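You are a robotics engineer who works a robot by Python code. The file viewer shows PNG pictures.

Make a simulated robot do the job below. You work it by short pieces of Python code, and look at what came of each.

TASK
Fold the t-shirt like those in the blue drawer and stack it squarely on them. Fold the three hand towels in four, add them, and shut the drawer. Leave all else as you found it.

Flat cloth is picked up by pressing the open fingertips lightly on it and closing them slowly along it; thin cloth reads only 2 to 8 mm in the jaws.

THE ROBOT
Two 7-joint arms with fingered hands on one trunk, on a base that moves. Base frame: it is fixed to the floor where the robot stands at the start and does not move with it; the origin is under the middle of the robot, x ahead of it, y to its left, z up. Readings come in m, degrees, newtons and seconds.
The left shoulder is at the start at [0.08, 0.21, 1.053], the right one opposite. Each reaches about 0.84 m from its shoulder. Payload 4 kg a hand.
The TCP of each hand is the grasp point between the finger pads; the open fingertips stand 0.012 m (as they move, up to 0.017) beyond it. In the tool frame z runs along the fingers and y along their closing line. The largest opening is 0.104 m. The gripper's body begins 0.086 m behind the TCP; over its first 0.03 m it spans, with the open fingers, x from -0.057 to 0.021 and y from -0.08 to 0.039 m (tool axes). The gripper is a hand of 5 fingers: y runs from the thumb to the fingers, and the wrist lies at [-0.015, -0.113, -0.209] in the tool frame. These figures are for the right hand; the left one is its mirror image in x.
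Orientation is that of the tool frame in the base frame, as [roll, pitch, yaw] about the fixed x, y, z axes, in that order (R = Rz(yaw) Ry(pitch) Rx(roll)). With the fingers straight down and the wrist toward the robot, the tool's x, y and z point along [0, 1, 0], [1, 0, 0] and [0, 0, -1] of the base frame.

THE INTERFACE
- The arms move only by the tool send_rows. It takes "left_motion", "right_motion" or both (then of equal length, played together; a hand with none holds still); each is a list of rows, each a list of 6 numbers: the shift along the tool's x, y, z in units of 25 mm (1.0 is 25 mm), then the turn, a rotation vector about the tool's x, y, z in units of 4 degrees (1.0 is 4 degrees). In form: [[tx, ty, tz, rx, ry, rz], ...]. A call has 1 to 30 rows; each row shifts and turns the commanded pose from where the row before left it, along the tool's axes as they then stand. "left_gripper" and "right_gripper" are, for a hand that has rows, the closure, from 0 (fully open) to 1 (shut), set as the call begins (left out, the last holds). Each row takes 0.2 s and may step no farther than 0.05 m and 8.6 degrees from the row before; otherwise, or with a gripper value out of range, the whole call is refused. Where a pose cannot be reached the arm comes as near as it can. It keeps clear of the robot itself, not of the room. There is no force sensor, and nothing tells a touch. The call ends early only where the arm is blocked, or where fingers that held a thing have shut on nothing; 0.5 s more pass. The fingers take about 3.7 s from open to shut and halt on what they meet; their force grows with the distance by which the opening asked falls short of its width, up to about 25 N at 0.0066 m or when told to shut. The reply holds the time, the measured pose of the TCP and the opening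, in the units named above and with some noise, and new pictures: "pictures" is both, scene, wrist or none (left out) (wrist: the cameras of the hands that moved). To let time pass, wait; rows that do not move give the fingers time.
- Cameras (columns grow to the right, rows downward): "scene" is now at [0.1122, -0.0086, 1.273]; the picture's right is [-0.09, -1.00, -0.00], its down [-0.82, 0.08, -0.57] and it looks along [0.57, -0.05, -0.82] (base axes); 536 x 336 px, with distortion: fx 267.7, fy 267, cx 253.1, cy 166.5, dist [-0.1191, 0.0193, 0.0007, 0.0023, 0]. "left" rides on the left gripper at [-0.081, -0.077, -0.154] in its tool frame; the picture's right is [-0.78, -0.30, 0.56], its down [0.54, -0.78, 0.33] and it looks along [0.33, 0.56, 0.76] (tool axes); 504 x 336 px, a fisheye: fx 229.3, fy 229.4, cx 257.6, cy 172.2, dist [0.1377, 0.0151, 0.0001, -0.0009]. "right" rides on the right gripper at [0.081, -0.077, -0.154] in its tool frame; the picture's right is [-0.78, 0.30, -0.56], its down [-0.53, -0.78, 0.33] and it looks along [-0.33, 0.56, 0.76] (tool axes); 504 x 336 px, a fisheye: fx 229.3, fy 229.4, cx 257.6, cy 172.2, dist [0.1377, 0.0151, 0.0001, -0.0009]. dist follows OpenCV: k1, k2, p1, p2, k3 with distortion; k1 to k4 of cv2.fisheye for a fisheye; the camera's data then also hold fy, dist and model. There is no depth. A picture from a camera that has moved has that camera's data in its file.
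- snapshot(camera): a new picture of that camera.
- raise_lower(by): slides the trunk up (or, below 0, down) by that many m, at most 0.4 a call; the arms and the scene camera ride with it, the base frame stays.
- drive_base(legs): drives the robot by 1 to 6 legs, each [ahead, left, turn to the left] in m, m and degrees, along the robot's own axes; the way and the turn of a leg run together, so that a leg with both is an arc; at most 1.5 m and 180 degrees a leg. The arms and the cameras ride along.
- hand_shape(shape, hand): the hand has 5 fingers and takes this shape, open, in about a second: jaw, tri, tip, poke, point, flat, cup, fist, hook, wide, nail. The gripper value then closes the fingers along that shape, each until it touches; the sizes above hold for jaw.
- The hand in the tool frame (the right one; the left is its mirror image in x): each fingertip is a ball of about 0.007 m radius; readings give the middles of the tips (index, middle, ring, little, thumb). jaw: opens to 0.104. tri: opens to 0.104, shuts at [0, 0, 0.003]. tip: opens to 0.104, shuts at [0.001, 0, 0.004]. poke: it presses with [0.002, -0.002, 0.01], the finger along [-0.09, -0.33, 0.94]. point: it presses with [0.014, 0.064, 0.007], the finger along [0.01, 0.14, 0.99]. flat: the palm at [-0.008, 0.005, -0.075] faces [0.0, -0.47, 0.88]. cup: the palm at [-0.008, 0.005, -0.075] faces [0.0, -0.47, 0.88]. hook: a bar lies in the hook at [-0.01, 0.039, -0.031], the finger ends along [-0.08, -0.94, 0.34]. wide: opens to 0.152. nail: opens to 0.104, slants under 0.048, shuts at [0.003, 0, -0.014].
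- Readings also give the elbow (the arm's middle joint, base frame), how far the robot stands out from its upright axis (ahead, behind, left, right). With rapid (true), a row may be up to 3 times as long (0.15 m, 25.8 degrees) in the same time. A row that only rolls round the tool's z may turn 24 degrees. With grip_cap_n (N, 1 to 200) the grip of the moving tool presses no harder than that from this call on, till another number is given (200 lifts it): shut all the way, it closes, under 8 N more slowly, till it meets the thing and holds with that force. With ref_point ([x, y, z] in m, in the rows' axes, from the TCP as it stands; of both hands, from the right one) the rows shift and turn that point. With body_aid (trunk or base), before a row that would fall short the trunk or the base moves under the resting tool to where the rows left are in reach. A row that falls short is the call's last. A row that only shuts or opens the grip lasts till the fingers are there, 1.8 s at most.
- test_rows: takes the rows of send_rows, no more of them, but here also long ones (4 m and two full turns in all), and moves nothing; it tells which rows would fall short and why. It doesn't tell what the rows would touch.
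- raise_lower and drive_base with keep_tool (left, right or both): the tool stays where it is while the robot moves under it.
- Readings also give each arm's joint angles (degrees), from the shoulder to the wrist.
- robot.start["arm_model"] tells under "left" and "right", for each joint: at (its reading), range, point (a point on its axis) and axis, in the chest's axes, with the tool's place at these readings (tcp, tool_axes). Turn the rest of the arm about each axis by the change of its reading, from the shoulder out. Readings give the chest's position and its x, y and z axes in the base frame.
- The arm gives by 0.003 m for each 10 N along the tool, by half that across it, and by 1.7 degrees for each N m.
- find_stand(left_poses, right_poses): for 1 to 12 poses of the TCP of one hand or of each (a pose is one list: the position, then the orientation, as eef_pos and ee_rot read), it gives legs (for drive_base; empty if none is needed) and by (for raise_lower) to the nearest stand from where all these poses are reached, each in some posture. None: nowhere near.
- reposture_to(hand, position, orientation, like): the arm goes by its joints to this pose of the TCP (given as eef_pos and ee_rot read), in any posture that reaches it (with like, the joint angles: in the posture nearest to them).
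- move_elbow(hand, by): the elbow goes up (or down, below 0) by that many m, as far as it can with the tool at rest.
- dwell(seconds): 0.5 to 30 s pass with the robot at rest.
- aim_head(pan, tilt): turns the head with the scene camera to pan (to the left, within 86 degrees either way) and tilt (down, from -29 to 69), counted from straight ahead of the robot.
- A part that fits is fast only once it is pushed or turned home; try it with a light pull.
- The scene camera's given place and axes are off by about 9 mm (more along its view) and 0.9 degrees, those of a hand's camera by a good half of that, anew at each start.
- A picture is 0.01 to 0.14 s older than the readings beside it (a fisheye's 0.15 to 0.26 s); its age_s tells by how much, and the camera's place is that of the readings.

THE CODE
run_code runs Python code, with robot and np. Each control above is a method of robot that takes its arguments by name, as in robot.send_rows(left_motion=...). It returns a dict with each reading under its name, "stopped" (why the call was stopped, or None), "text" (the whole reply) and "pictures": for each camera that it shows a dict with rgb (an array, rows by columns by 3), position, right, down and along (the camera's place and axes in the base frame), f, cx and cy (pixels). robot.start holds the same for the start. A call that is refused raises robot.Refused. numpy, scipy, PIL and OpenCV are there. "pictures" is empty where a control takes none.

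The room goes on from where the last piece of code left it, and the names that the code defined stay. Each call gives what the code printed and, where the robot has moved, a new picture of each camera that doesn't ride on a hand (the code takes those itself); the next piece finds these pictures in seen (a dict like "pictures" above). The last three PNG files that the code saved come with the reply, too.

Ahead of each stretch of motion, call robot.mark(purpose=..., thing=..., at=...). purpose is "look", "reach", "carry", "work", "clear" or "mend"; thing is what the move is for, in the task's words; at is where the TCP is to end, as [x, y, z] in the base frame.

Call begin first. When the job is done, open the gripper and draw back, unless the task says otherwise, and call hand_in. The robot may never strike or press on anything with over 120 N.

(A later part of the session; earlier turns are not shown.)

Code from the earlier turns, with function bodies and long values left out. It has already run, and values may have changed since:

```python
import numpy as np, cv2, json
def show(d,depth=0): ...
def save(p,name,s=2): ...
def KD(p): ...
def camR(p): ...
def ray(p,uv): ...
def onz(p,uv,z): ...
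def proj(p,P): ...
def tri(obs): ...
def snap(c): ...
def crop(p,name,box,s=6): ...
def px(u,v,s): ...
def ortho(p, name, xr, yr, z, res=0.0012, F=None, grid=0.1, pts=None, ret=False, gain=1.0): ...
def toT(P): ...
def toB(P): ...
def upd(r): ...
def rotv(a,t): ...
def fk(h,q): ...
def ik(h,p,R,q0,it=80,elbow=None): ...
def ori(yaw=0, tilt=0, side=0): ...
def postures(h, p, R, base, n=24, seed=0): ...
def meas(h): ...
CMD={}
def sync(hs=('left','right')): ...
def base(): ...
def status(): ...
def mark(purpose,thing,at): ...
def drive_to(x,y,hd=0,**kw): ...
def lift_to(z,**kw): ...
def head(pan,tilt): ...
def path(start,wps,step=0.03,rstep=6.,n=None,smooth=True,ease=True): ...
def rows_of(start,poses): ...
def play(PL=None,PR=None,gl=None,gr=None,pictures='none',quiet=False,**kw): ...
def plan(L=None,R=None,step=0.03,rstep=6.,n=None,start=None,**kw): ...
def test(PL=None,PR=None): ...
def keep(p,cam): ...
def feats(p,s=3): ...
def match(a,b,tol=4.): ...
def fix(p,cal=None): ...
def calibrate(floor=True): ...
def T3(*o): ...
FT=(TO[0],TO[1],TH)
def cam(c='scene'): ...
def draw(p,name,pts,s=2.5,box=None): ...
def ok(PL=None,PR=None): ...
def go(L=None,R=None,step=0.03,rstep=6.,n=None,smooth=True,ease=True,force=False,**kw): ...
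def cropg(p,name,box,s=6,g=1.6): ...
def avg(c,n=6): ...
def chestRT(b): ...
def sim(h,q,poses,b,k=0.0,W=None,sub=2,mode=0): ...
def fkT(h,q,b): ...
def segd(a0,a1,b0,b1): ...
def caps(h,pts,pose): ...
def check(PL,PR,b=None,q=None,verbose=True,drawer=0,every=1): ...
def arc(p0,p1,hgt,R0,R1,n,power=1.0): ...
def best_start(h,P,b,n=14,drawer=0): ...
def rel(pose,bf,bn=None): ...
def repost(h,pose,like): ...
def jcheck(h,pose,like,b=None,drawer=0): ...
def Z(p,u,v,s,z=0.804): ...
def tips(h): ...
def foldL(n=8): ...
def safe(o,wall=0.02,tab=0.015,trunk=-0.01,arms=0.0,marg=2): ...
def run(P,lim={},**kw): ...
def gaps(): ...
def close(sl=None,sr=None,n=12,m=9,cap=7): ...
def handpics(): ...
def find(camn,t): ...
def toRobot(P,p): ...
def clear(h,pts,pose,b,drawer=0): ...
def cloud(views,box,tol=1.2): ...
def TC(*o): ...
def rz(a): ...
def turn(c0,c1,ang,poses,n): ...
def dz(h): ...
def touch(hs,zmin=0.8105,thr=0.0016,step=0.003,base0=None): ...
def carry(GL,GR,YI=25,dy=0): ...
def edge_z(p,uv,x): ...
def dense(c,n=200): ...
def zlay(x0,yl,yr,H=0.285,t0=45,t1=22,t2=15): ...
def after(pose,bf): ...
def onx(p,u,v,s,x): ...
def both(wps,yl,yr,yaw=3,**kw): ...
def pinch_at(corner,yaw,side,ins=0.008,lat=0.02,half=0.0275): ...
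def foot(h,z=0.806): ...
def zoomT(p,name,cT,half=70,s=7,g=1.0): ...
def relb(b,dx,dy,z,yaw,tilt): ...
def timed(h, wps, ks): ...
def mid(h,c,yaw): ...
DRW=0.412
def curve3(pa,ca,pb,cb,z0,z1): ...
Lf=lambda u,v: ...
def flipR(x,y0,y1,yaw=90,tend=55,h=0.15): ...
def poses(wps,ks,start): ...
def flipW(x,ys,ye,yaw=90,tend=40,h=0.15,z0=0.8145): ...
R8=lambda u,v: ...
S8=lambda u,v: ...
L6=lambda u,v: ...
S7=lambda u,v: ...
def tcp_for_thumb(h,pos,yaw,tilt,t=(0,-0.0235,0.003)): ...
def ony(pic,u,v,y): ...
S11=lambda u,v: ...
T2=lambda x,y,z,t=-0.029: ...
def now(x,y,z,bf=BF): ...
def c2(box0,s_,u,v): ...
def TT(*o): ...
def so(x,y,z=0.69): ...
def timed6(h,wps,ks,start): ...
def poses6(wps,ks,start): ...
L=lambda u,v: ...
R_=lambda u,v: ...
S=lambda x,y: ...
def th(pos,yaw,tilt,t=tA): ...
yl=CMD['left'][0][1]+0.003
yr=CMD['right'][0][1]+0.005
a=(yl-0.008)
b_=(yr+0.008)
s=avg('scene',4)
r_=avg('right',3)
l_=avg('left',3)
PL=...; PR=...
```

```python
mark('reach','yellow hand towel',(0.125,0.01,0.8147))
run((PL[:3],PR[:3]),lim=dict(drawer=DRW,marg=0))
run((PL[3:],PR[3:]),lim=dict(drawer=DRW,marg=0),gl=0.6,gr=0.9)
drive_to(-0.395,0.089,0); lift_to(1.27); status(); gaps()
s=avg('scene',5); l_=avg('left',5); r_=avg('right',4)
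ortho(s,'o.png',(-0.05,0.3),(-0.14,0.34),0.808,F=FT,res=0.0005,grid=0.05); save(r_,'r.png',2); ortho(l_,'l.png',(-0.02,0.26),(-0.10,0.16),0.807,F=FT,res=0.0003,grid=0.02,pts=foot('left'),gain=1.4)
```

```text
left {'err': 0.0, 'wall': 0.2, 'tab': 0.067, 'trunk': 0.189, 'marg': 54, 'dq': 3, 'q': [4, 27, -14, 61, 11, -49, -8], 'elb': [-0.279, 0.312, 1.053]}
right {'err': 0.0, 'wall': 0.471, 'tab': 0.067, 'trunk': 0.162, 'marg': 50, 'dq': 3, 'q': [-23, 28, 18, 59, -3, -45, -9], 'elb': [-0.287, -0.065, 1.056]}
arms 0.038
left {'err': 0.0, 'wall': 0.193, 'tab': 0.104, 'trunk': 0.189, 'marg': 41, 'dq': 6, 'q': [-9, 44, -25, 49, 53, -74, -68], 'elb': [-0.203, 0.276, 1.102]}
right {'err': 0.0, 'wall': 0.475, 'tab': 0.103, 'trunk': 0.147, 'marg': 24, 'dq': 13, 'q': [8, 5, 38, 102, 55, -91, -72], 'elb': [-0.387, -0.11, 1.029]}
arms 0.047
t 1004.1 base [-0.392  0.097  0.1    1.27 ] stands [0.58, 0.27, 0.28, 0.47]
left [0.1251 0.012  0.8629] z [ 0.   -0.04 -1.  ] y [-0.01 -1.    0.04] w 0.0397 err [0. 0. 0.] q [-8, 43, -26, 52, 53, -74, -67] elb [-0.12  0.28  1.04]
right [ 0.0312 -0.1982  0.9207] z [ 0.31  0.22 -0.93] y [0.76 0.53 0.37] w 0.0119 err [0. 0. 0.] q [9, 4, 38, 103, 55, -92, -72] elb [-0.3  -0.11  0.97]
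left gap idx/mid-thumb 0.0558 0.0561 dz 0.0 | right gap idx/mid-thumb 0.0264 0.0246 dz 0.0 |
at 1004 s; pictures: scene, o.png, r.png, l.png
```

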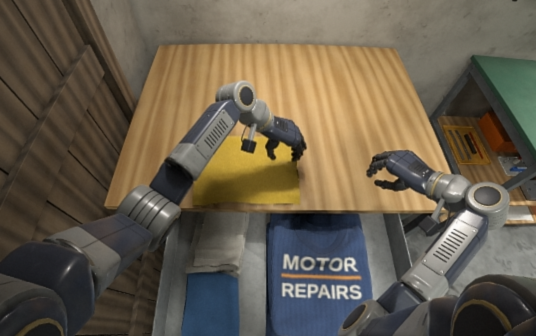

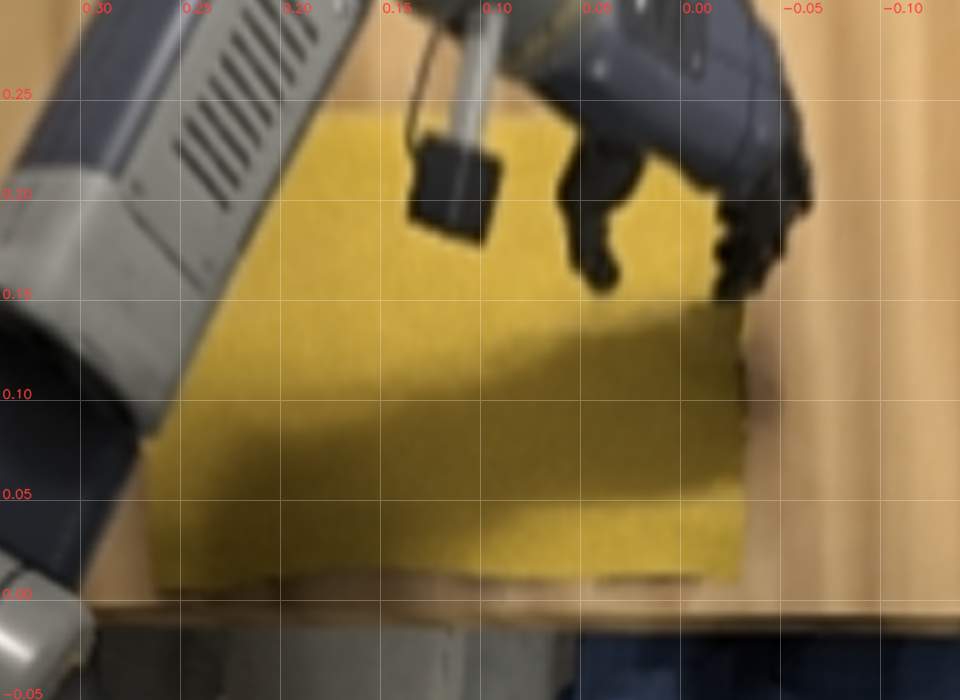

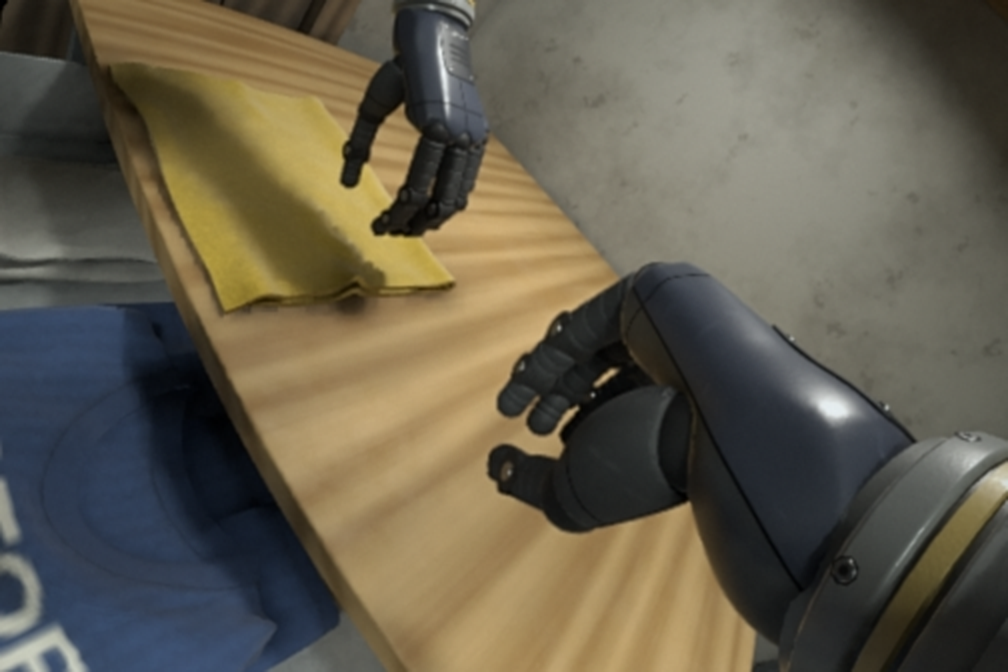

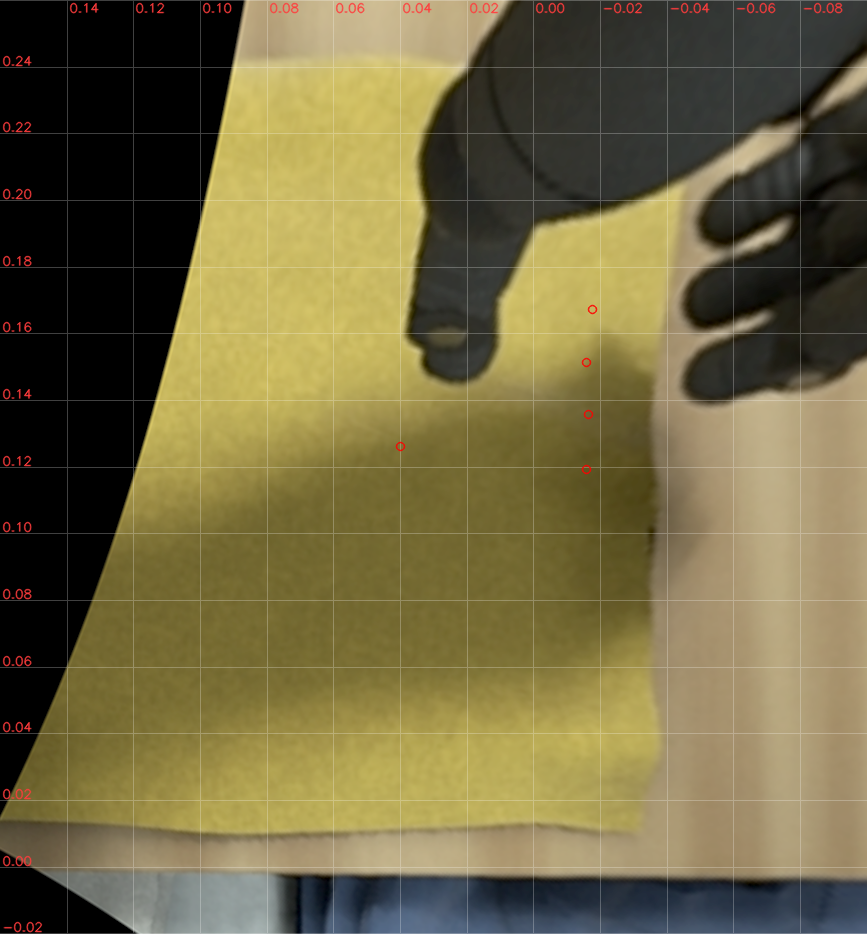

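```python
import inspect
status()
```

```text
t 1004.1 base [-0.392  0.097  0.1    1.27 ] stands [0.58, 0.27, 0.28, 0.47]
left [0.1251 0.012  0.8629] z [ 0.   -0.04 -1.  ] y [-0.01 -1.    0.04] w 0.0397 err [0. 0. 0.] q [-8, 43, -26, 52, 53, -74, -67] elb [-0.12  0.28  1.04]
right [ 0.0312 -0.1982  0.9207] z [ 0.31  0.22 -0.93] y [0.76 0.53 0.37] w 0.0119 err [0. 0. 0.] q [9, 4, 38, 103, 55, -92, -72] elb [-0.3  -0.11  0.97]
at 1004 s; pictures: none, as the robot has not moved
```

```python
s=avg('scene',4); save(s,'s.png',2)
ortho(s,'o.png',(-0.08,0.36),(-0.15,0.36),0.808,F=FT,res=0.0006,grid=0.05,gain=1.2)
l_,r_=handpics()
gaps(); print(tips('left'))
print([f.round(3) for f in foot('left')])
```

```text
left gap idx/mid-thumb 0.0558 0.0561 dz 0.0 | right gap idx/mid-thumb 0.0264 0.0246 dz 0.0 | 
[[-0.0054  0.0278  0.0044]
 [ 0.0111  0.0281  0.0045]
 [ 0.0265  0.0276 -0.0001]
 [ 0.0425  0.0297 -0.0114]
 [ 0.0007 -0.028   0.0029]]
[array([ 0.119, -0.016,  0.806]), array([ 0.136, -0.016,  0.806]), array([ 0.151, -0.016,  0.806]), array([ 0.167, -0.018,  0.806]), array([0.126, 0.04 , 0.806])]
at 1004 s; pictures: s.png, o.png, h.png
```

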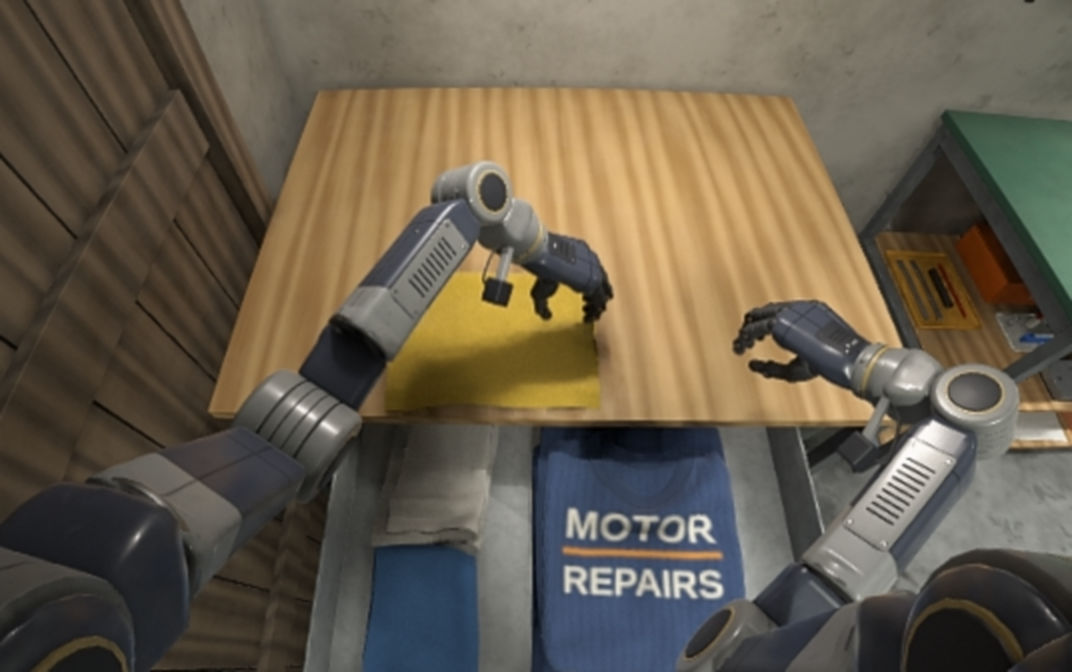

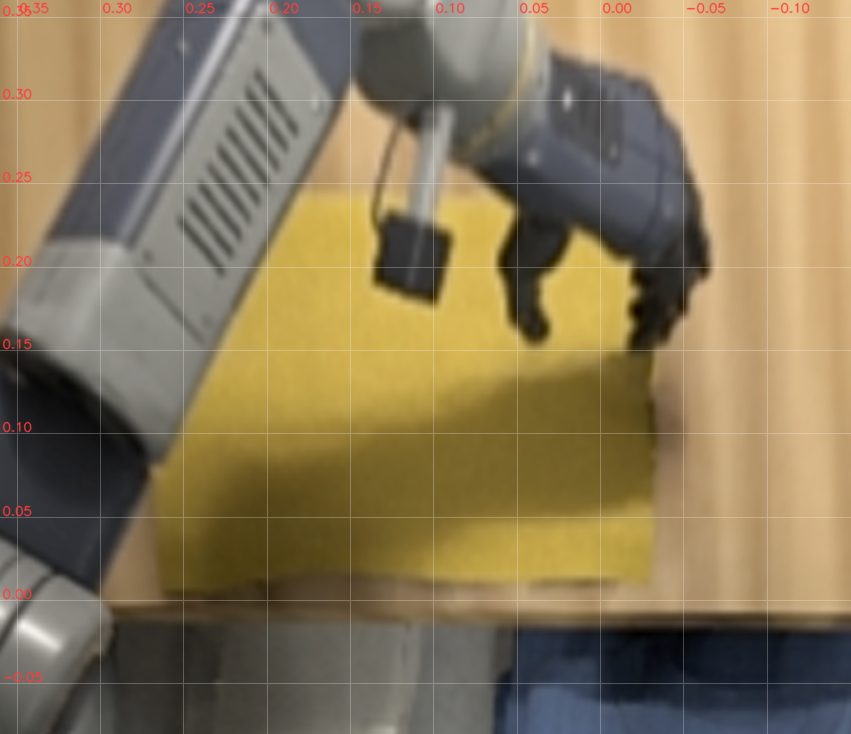

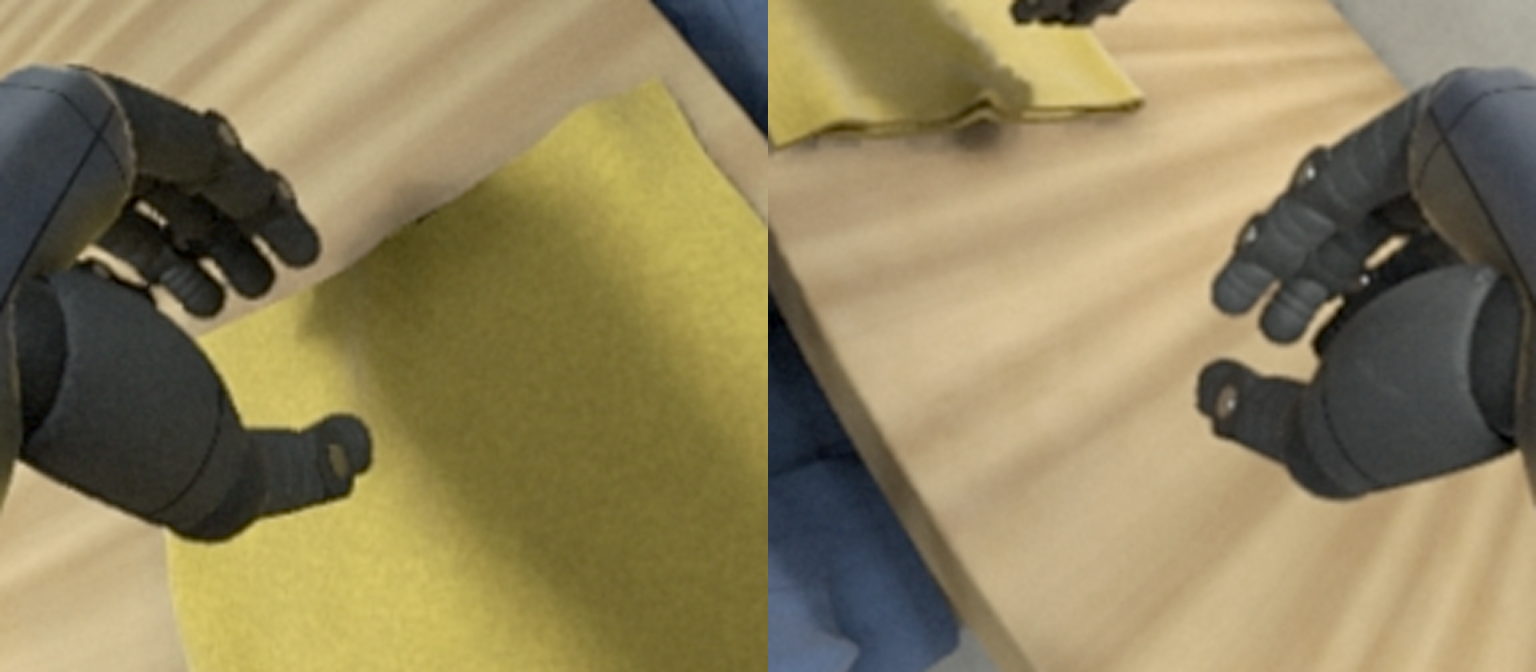

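```python
mark('reach','yellow hand towel',(0.125,0.002,0.8147))
PL=timed('left',[(0.125,0.003,0.832,-91,2),(0.125,0.002,0.8147,-91,2)],[3,7])
run((PL,None),lim=dict(drawer=DRW,marg=0))
gaps(); print([f.round(3) for f in foot('left')])
l_=cam('left'); r_=cam('right')
save(r_,'r.png',2); l_,r_=handpics()
```

```text
left {'err': 0.0, 'wall': 0.204, 'tab': 0.052, 'trunk': 0.192, 'marg': 36, 'dq': 6, 'q': [-13, 45, -25, 38, 55, -66, -73], 'elb': [-0.118, 0.271, 1.046]}
right {'err': 0.0, 'wall': 0.613, 'tab': 0.147, 'trunk': 0.15, 'marg': 23, 'dq': 0, 'q': [9, 4, 37, 103, 55, -92, -72], 'elb': [-0.305, -0.101, 0.97]}
arms 0.148
left gap idx/mid-thumb 0.0569 0.0561 dz 0.0015 | right gap idx/mid-thumb 0.0264 0.0246 dz -0.0003 | 
[array([ 0.119, -0.026,  0.806]), array([ 0.136, -0.026,  0.806]), array([ 0.151, -0.027,  0.806]), array([ 0.167, -0.029,  0.806]), array([0.127, 0.031, 0.806])]
at 1006 s; pictures: scene, r.png, h.png
```

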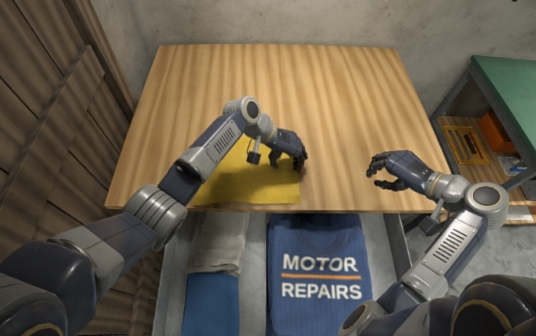

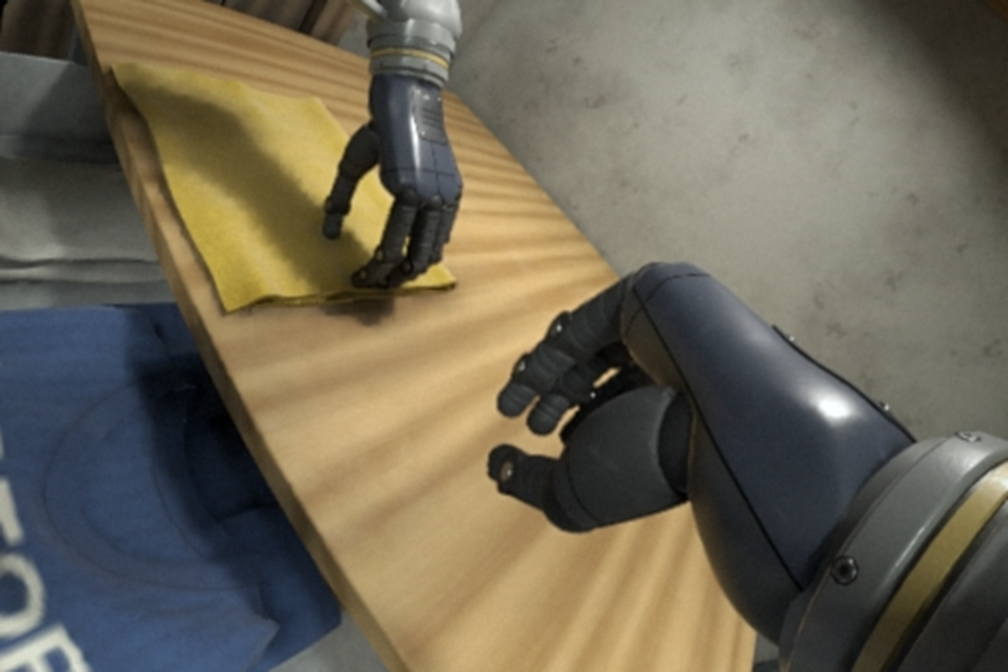

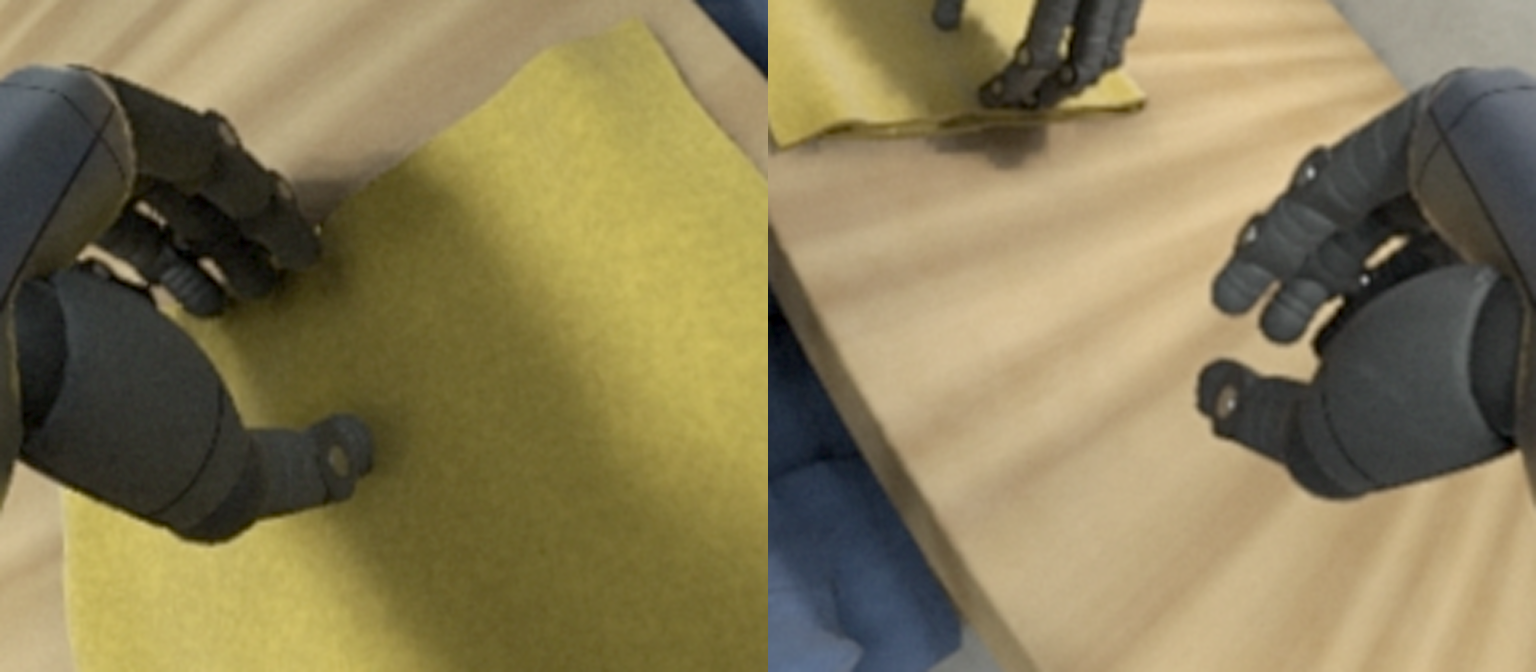

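```python
r=close(0.017,None); gaps()
r_=cam('right'); cropg(r_,'r.png',(40,10,280,190),4,1.4); l_,r_=handpics()
```

```text
left gap idx/mid-thumb 0.0216 0.0228 dz 0.0018 | right gap idx/mid-thumb 0.0264 0.0246 dz -0.0002 |
at 1008 s; pictures: scene, r.png, h.png
```

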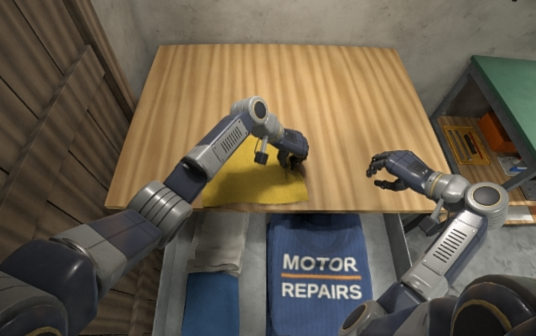

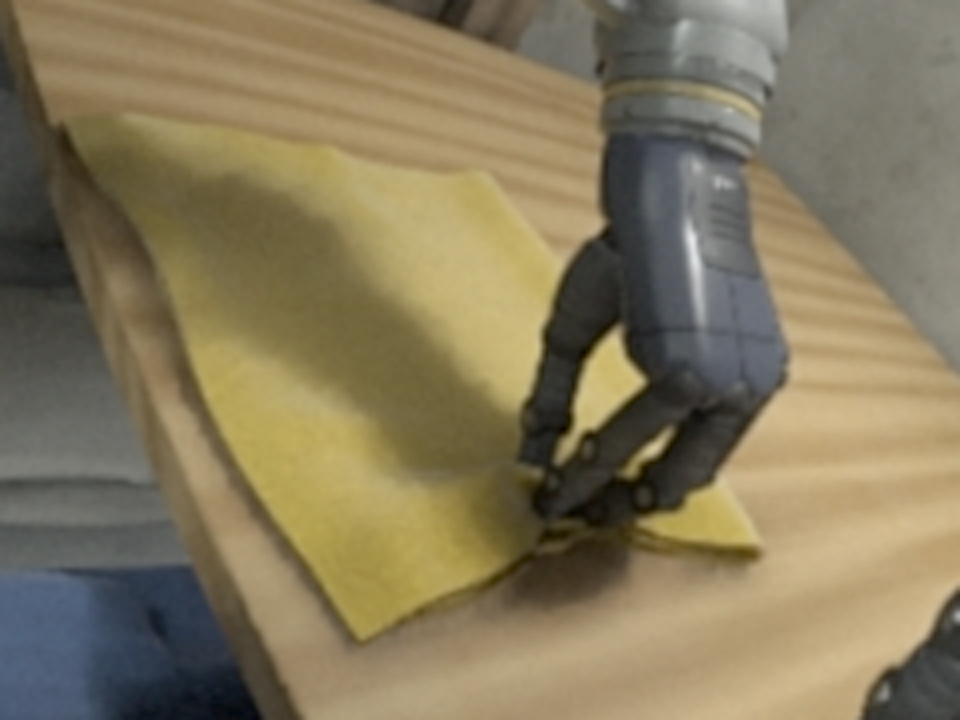

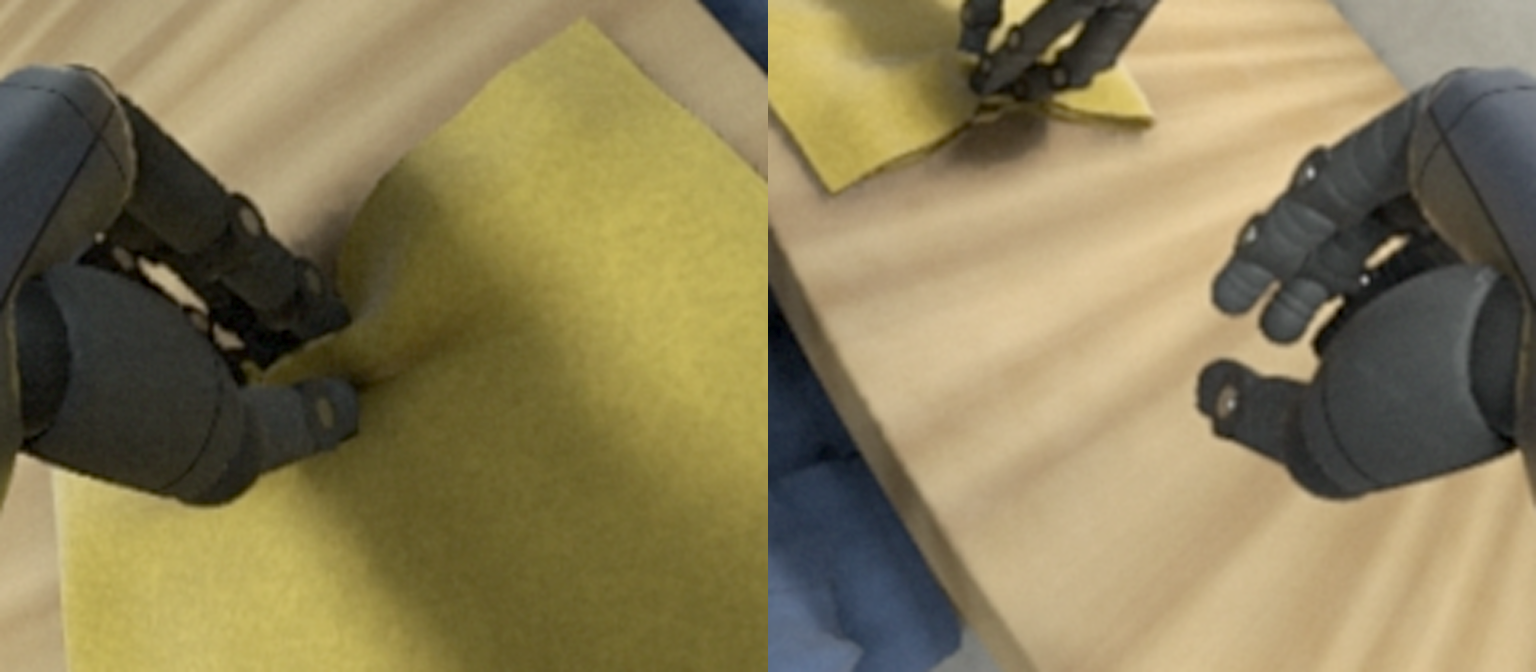

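```python
mark('work','yellow hand towel',(0.125,0.19,0.836))
p=CMD['left'][0]; print(p)
PL=timed('left',[(0.125,p[1]+0.003,0.824,-91,2),(0.125,0.02,0.87,-91,6)],[3,9])
run((PL,None),lim=dict(drawer=DRW,marg=0),gl=1,grip_cap_n=14); gaps()
r_=cam('right'); cropg(r_,'r.png',(20,0,280,190),4,1.4); l_,r_=handpics()
s=avg('scene',2)
ortho(s,'o.png',(-0.08,0.36),(-0.15,0.36),0.808,F=FT,res=0.0006,grid=0.05,gain=1.2)
```

```text
[ 0.12470349 -0.01498706  0.8147    ]
left {'err': 0.0, 'wall': 0.204, 'tab': 0.054, 'trunk': 0.189, 'marg': 34, 'dq': 3, 'q': [-8, 43, -24, 51, 56, -74, -70], 'elb': [-0.124, 0.291, 1.039]}
right {'err': 0.0, 'wall': 0.613, 'tab': 0.147, 'trunk': 0.149, 'marg': 24, 'dq': 0, 'q': [9, 4, 37, 103, 55, -91, -72], 'elb': [-0.305, -0.101, 0.97]}
arms 0.136
left gap idx/mid-thumb 0.0181 0.0176 dz -0.0016 | right gap idx/mid-thumb 0.0264 0.0246 dz -0.0004 |
at 1011 s; pictures: scene, r.png, h.png, o.png
```

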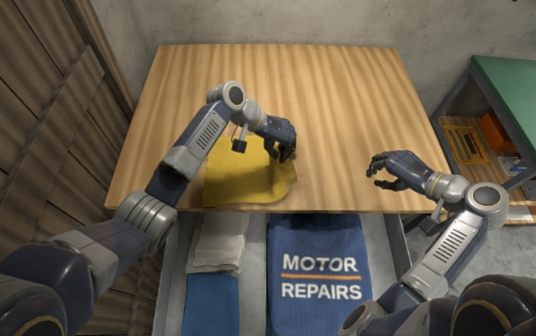

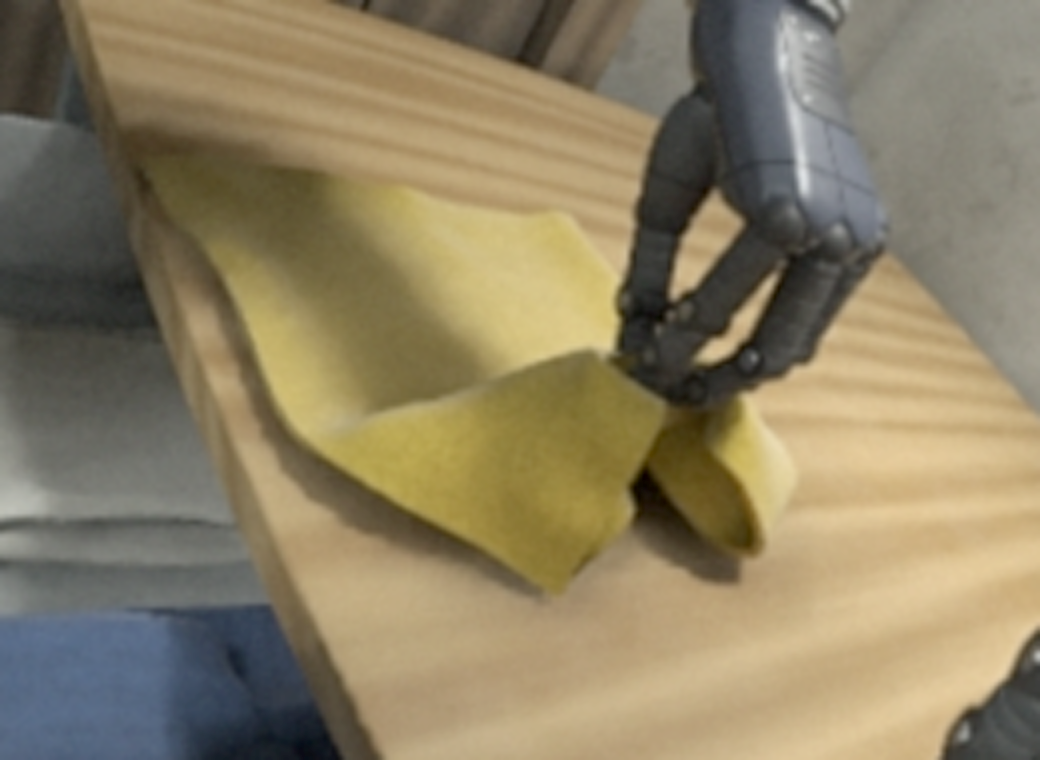

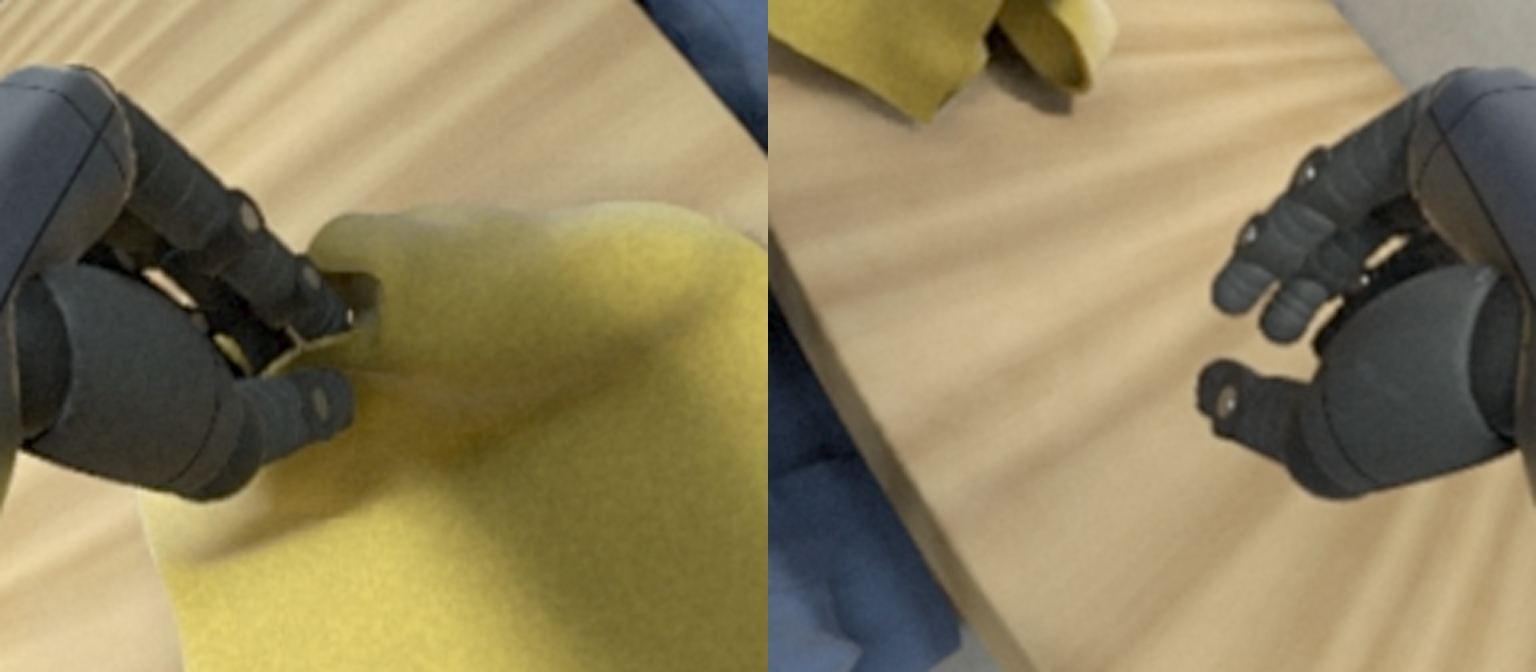

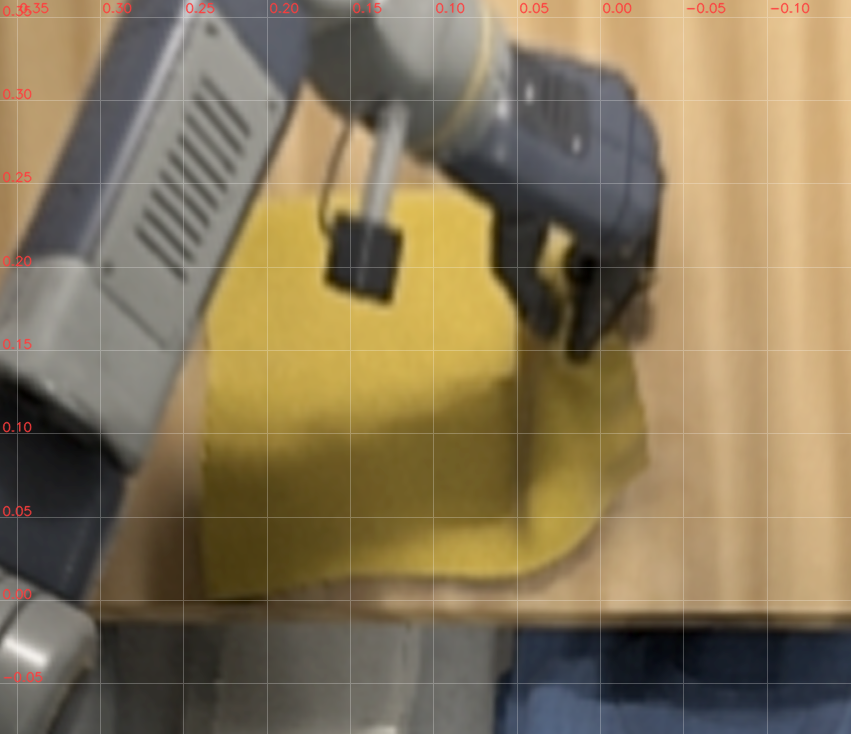

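```python
mark('work','yellow hand towel',(0.125,0.171,0.836))
PL=timed('left',[(0.125,0.088,0.902,-91,20),(0.125,0.145,0.875,-91,32),(0.125,0.168,0.848,-91,37)],[6,11,15])
run((PL,None),lim=dict(drawer=DRW,marg=0)); gaps()
r_=cam('right'); cropg(r_,'r.png',(20,0,220,150),5,1.4); l_=cam('left'); cropg(l_,'l.png',(100,60,504,336),2.6,1.4)
s=avg('scene',2)
ortho(s,'o.png',(-0.08,0.36),(-0.05,0.36),0.812,F=FT,res=0.0006,grid=0.05,gain=1.2)
```

```text
left {'err': 0.0, 'wall': 0.136, 'tab': 0.057, 'trunk': 0.198, 'marg': 23, 'dq': 4, 'q': [13, 40, -11, 32, 80, -92, -111], 'elb': [-0.144, 0.351, 1.027]}
right {'err': 0.0, 'wall': 0.613, 'tab': 0.148, 'trunk': 0.149, 'marg': 24, 'dq': 0, 'q': [9, 4, 37, 103, 56, -91, -72], 'elb': [-0.305, -0.101, 0.97]}
arms 0.175
left gap idx/mid-thumb 0.0185 0.0185 dz -0.0014 | right gap idx/mid-thumb 0.0264 0.0246 dz -0.0003 |
at 1014 s; pictures: scene, r.png, l.png, o.png
```

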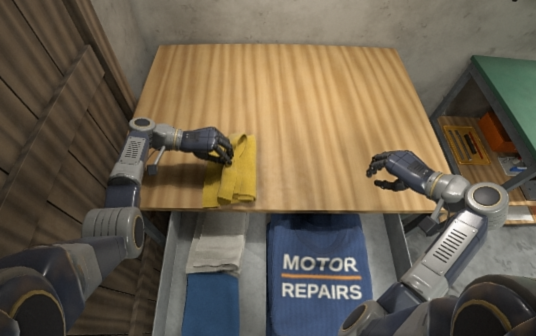

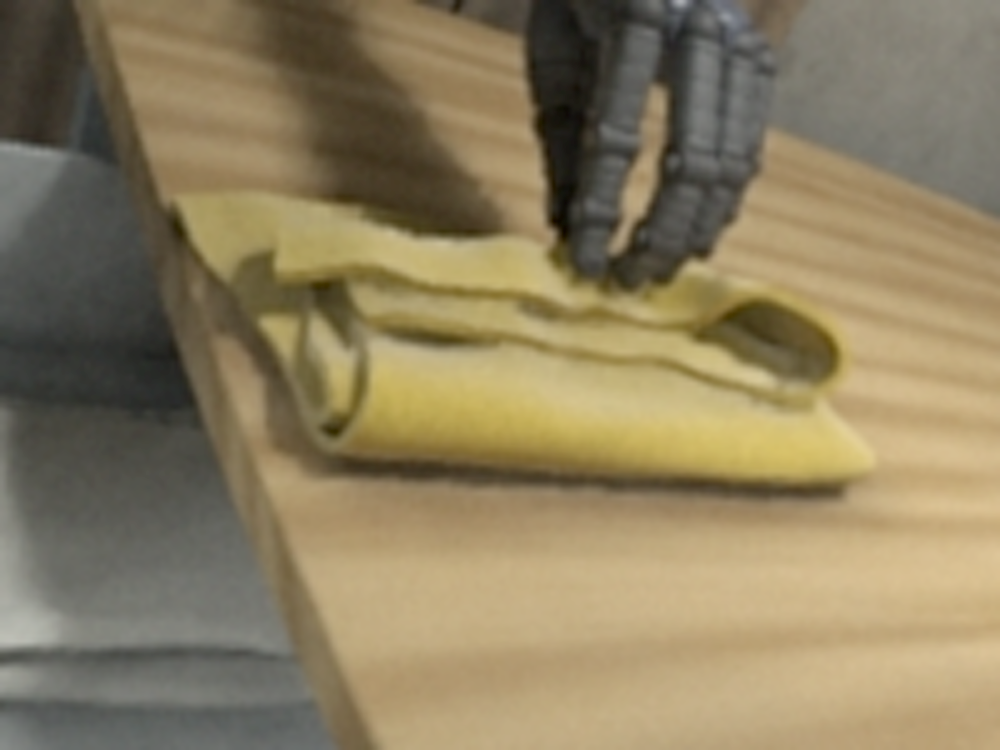

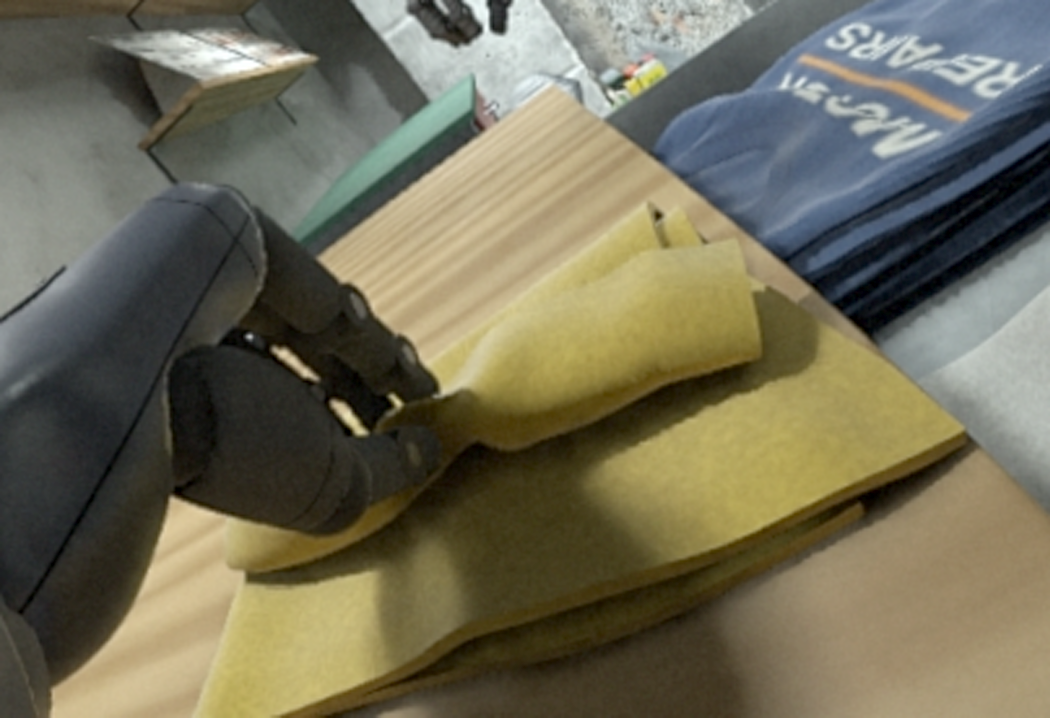

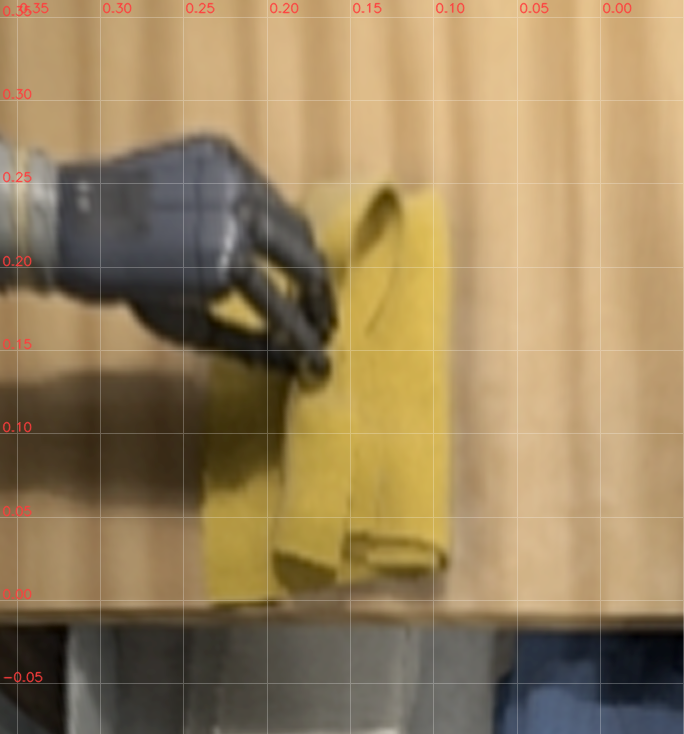

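```python
PL=timed('left',[(0.125,0.172,0.838,-91,37)],[3])
run((PL,None),lim=dict(drawer=DRW,marg=0))
mark('clear','yellow hand towel',(0.125,0.25,0.87))
PL=timed('left',[(0.125,0.176,0.841,-91,34)],[6])
run((PL,None),lim=dict(drawer=DRW,marg=0),gl=0.62); gaps()
r_=cam('right'); cropg(r_,'r.png',(20,0,220,150),5,1.4); l_=cam('left'); cropg(l_,'l.png',(100,60,504,336),2.6,1.4)
s=avg('scene',2)
ortho(s,'o.png',(-0.08,0.36),(-0.05,0.36),0.812,F=FT,res=0.0006,grid=0.05,gain=1.2)
```

```text
left {'err': 0.0, 'wall': 0.132, 'tab': 0.047, 'trunk': 0.212, 'marg': 23, 'dq': 3, 'q': [12, 41, -9, 28, 78, -92, -113], 'elb': [-0.14, 0.35, 1.03]}
right {'err': 0.0, 'wall': 0.613, 'tab': 0.147, 'trunk': 0.149, 'marg': 24, 'dq': 0, 'q': [9, 4, 37, 103, 56, -91, -72], 'elb': [-0.305, -0.101, 0.97]}
arms 0.304
left {'err': 0.0, 'wall': 0.132, 'tab': 0.048, 'trunk': 0.212, 'marg': 23, 'dq': 1, 'q': [13, 39, -10, 33, 76, -92, -110], 'elb': [-0.145, 0.351, 1.026]}
right {'err': 0.0, 'wall': 0.613, 'tab': 0.147, 'trunk': 0.149, 'marg': 24, 'dq': 0, 'q': [9, 4, 37, 103, 56, -91, -72], 'elb': [-0.305, -0.101, 0.97]}
arms 0.304
left gap idx/mid-thumb 0.0539 0.0546 dz -0.0015 | right gap idx/mid-thumb 0.0264 0.0246 dz -0.0003 |
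at 1017 s; pictures: scene, r.png, l.png, o.png
```

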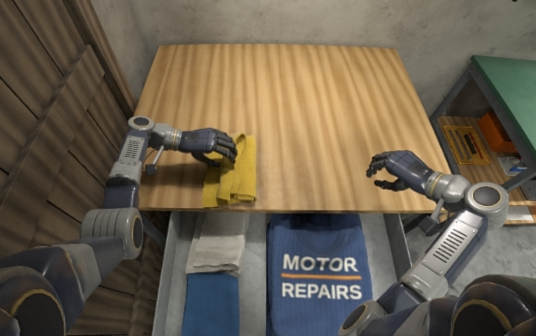

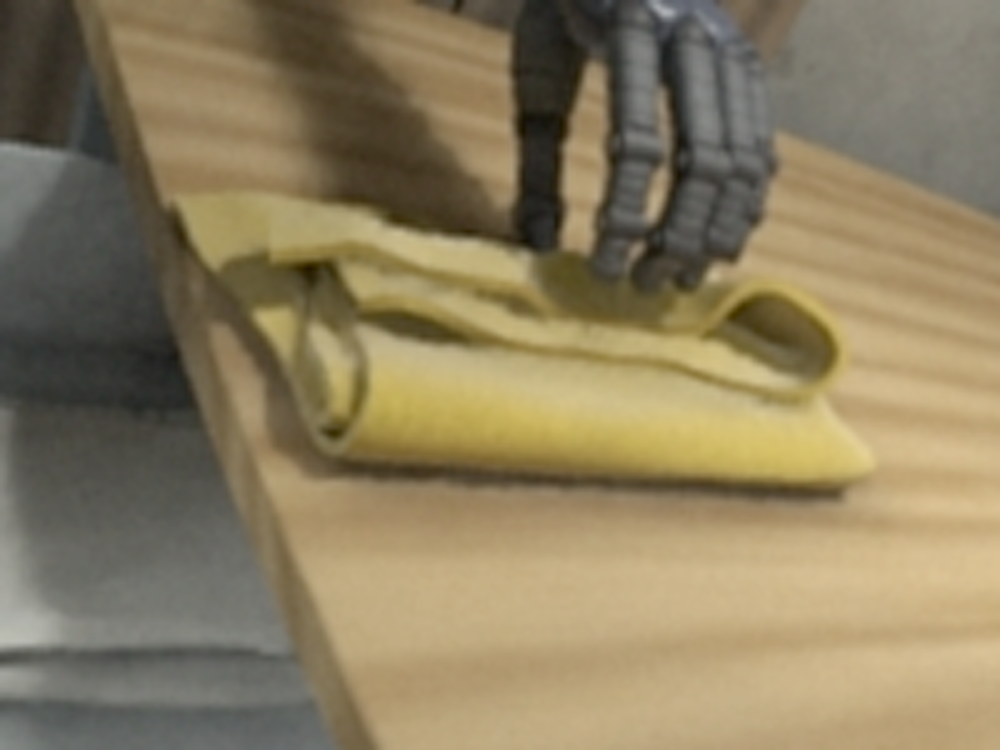

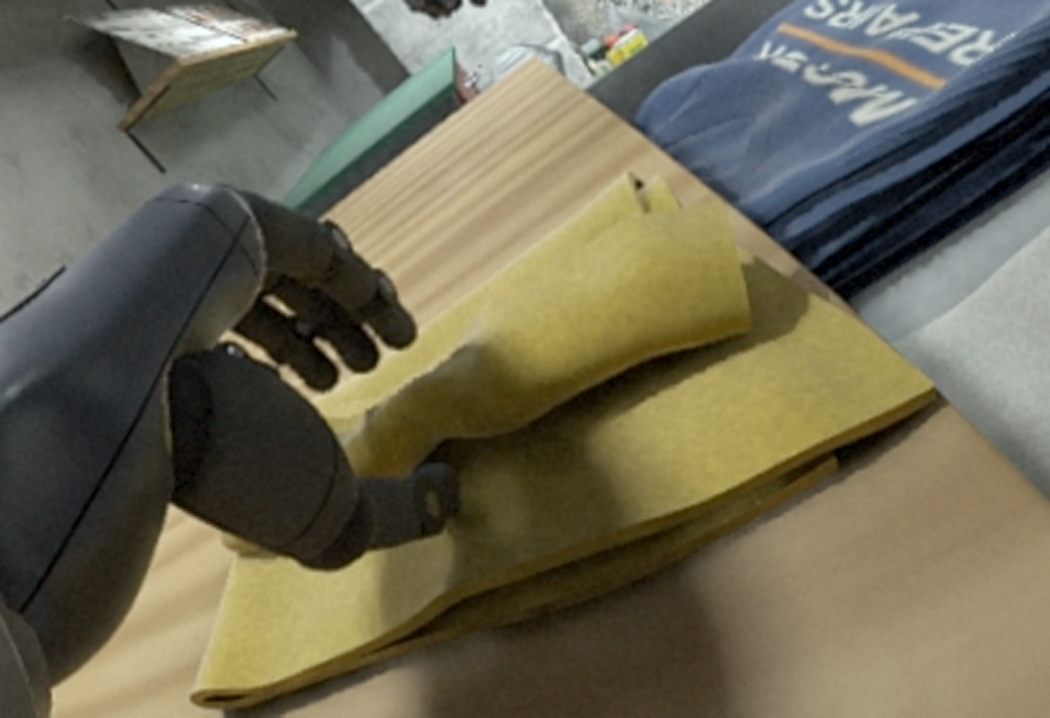

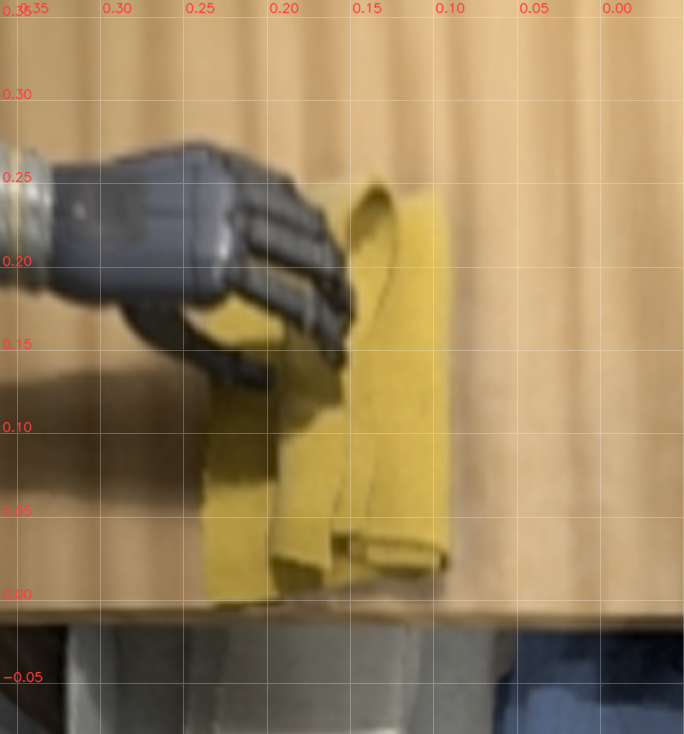

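```python
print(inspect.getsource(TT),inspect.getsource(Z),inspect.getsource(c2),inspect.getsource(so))
s=avg('scene',6); r_=avg('right',6); l_=avg('left',4)
cropg(s,'s.png',(190,120,280,220),9,1.2); cropg(r_,'r.png',(40,25,210,110),7,1.3); cropg(l_,'l.png',(180,100,480,336),4,1.3)
```

```text
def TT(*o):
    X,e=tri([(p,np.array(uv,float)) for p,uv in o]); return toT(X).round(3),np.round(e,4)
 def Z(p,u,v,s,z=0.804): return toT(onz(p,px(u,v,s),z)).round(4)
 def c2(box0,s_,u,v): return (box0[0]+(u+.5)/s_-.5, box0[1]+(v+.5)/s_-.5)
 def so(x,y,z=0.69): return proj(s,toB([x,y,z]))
at 1017 s; pictures: s.png, r.png, l.png
```

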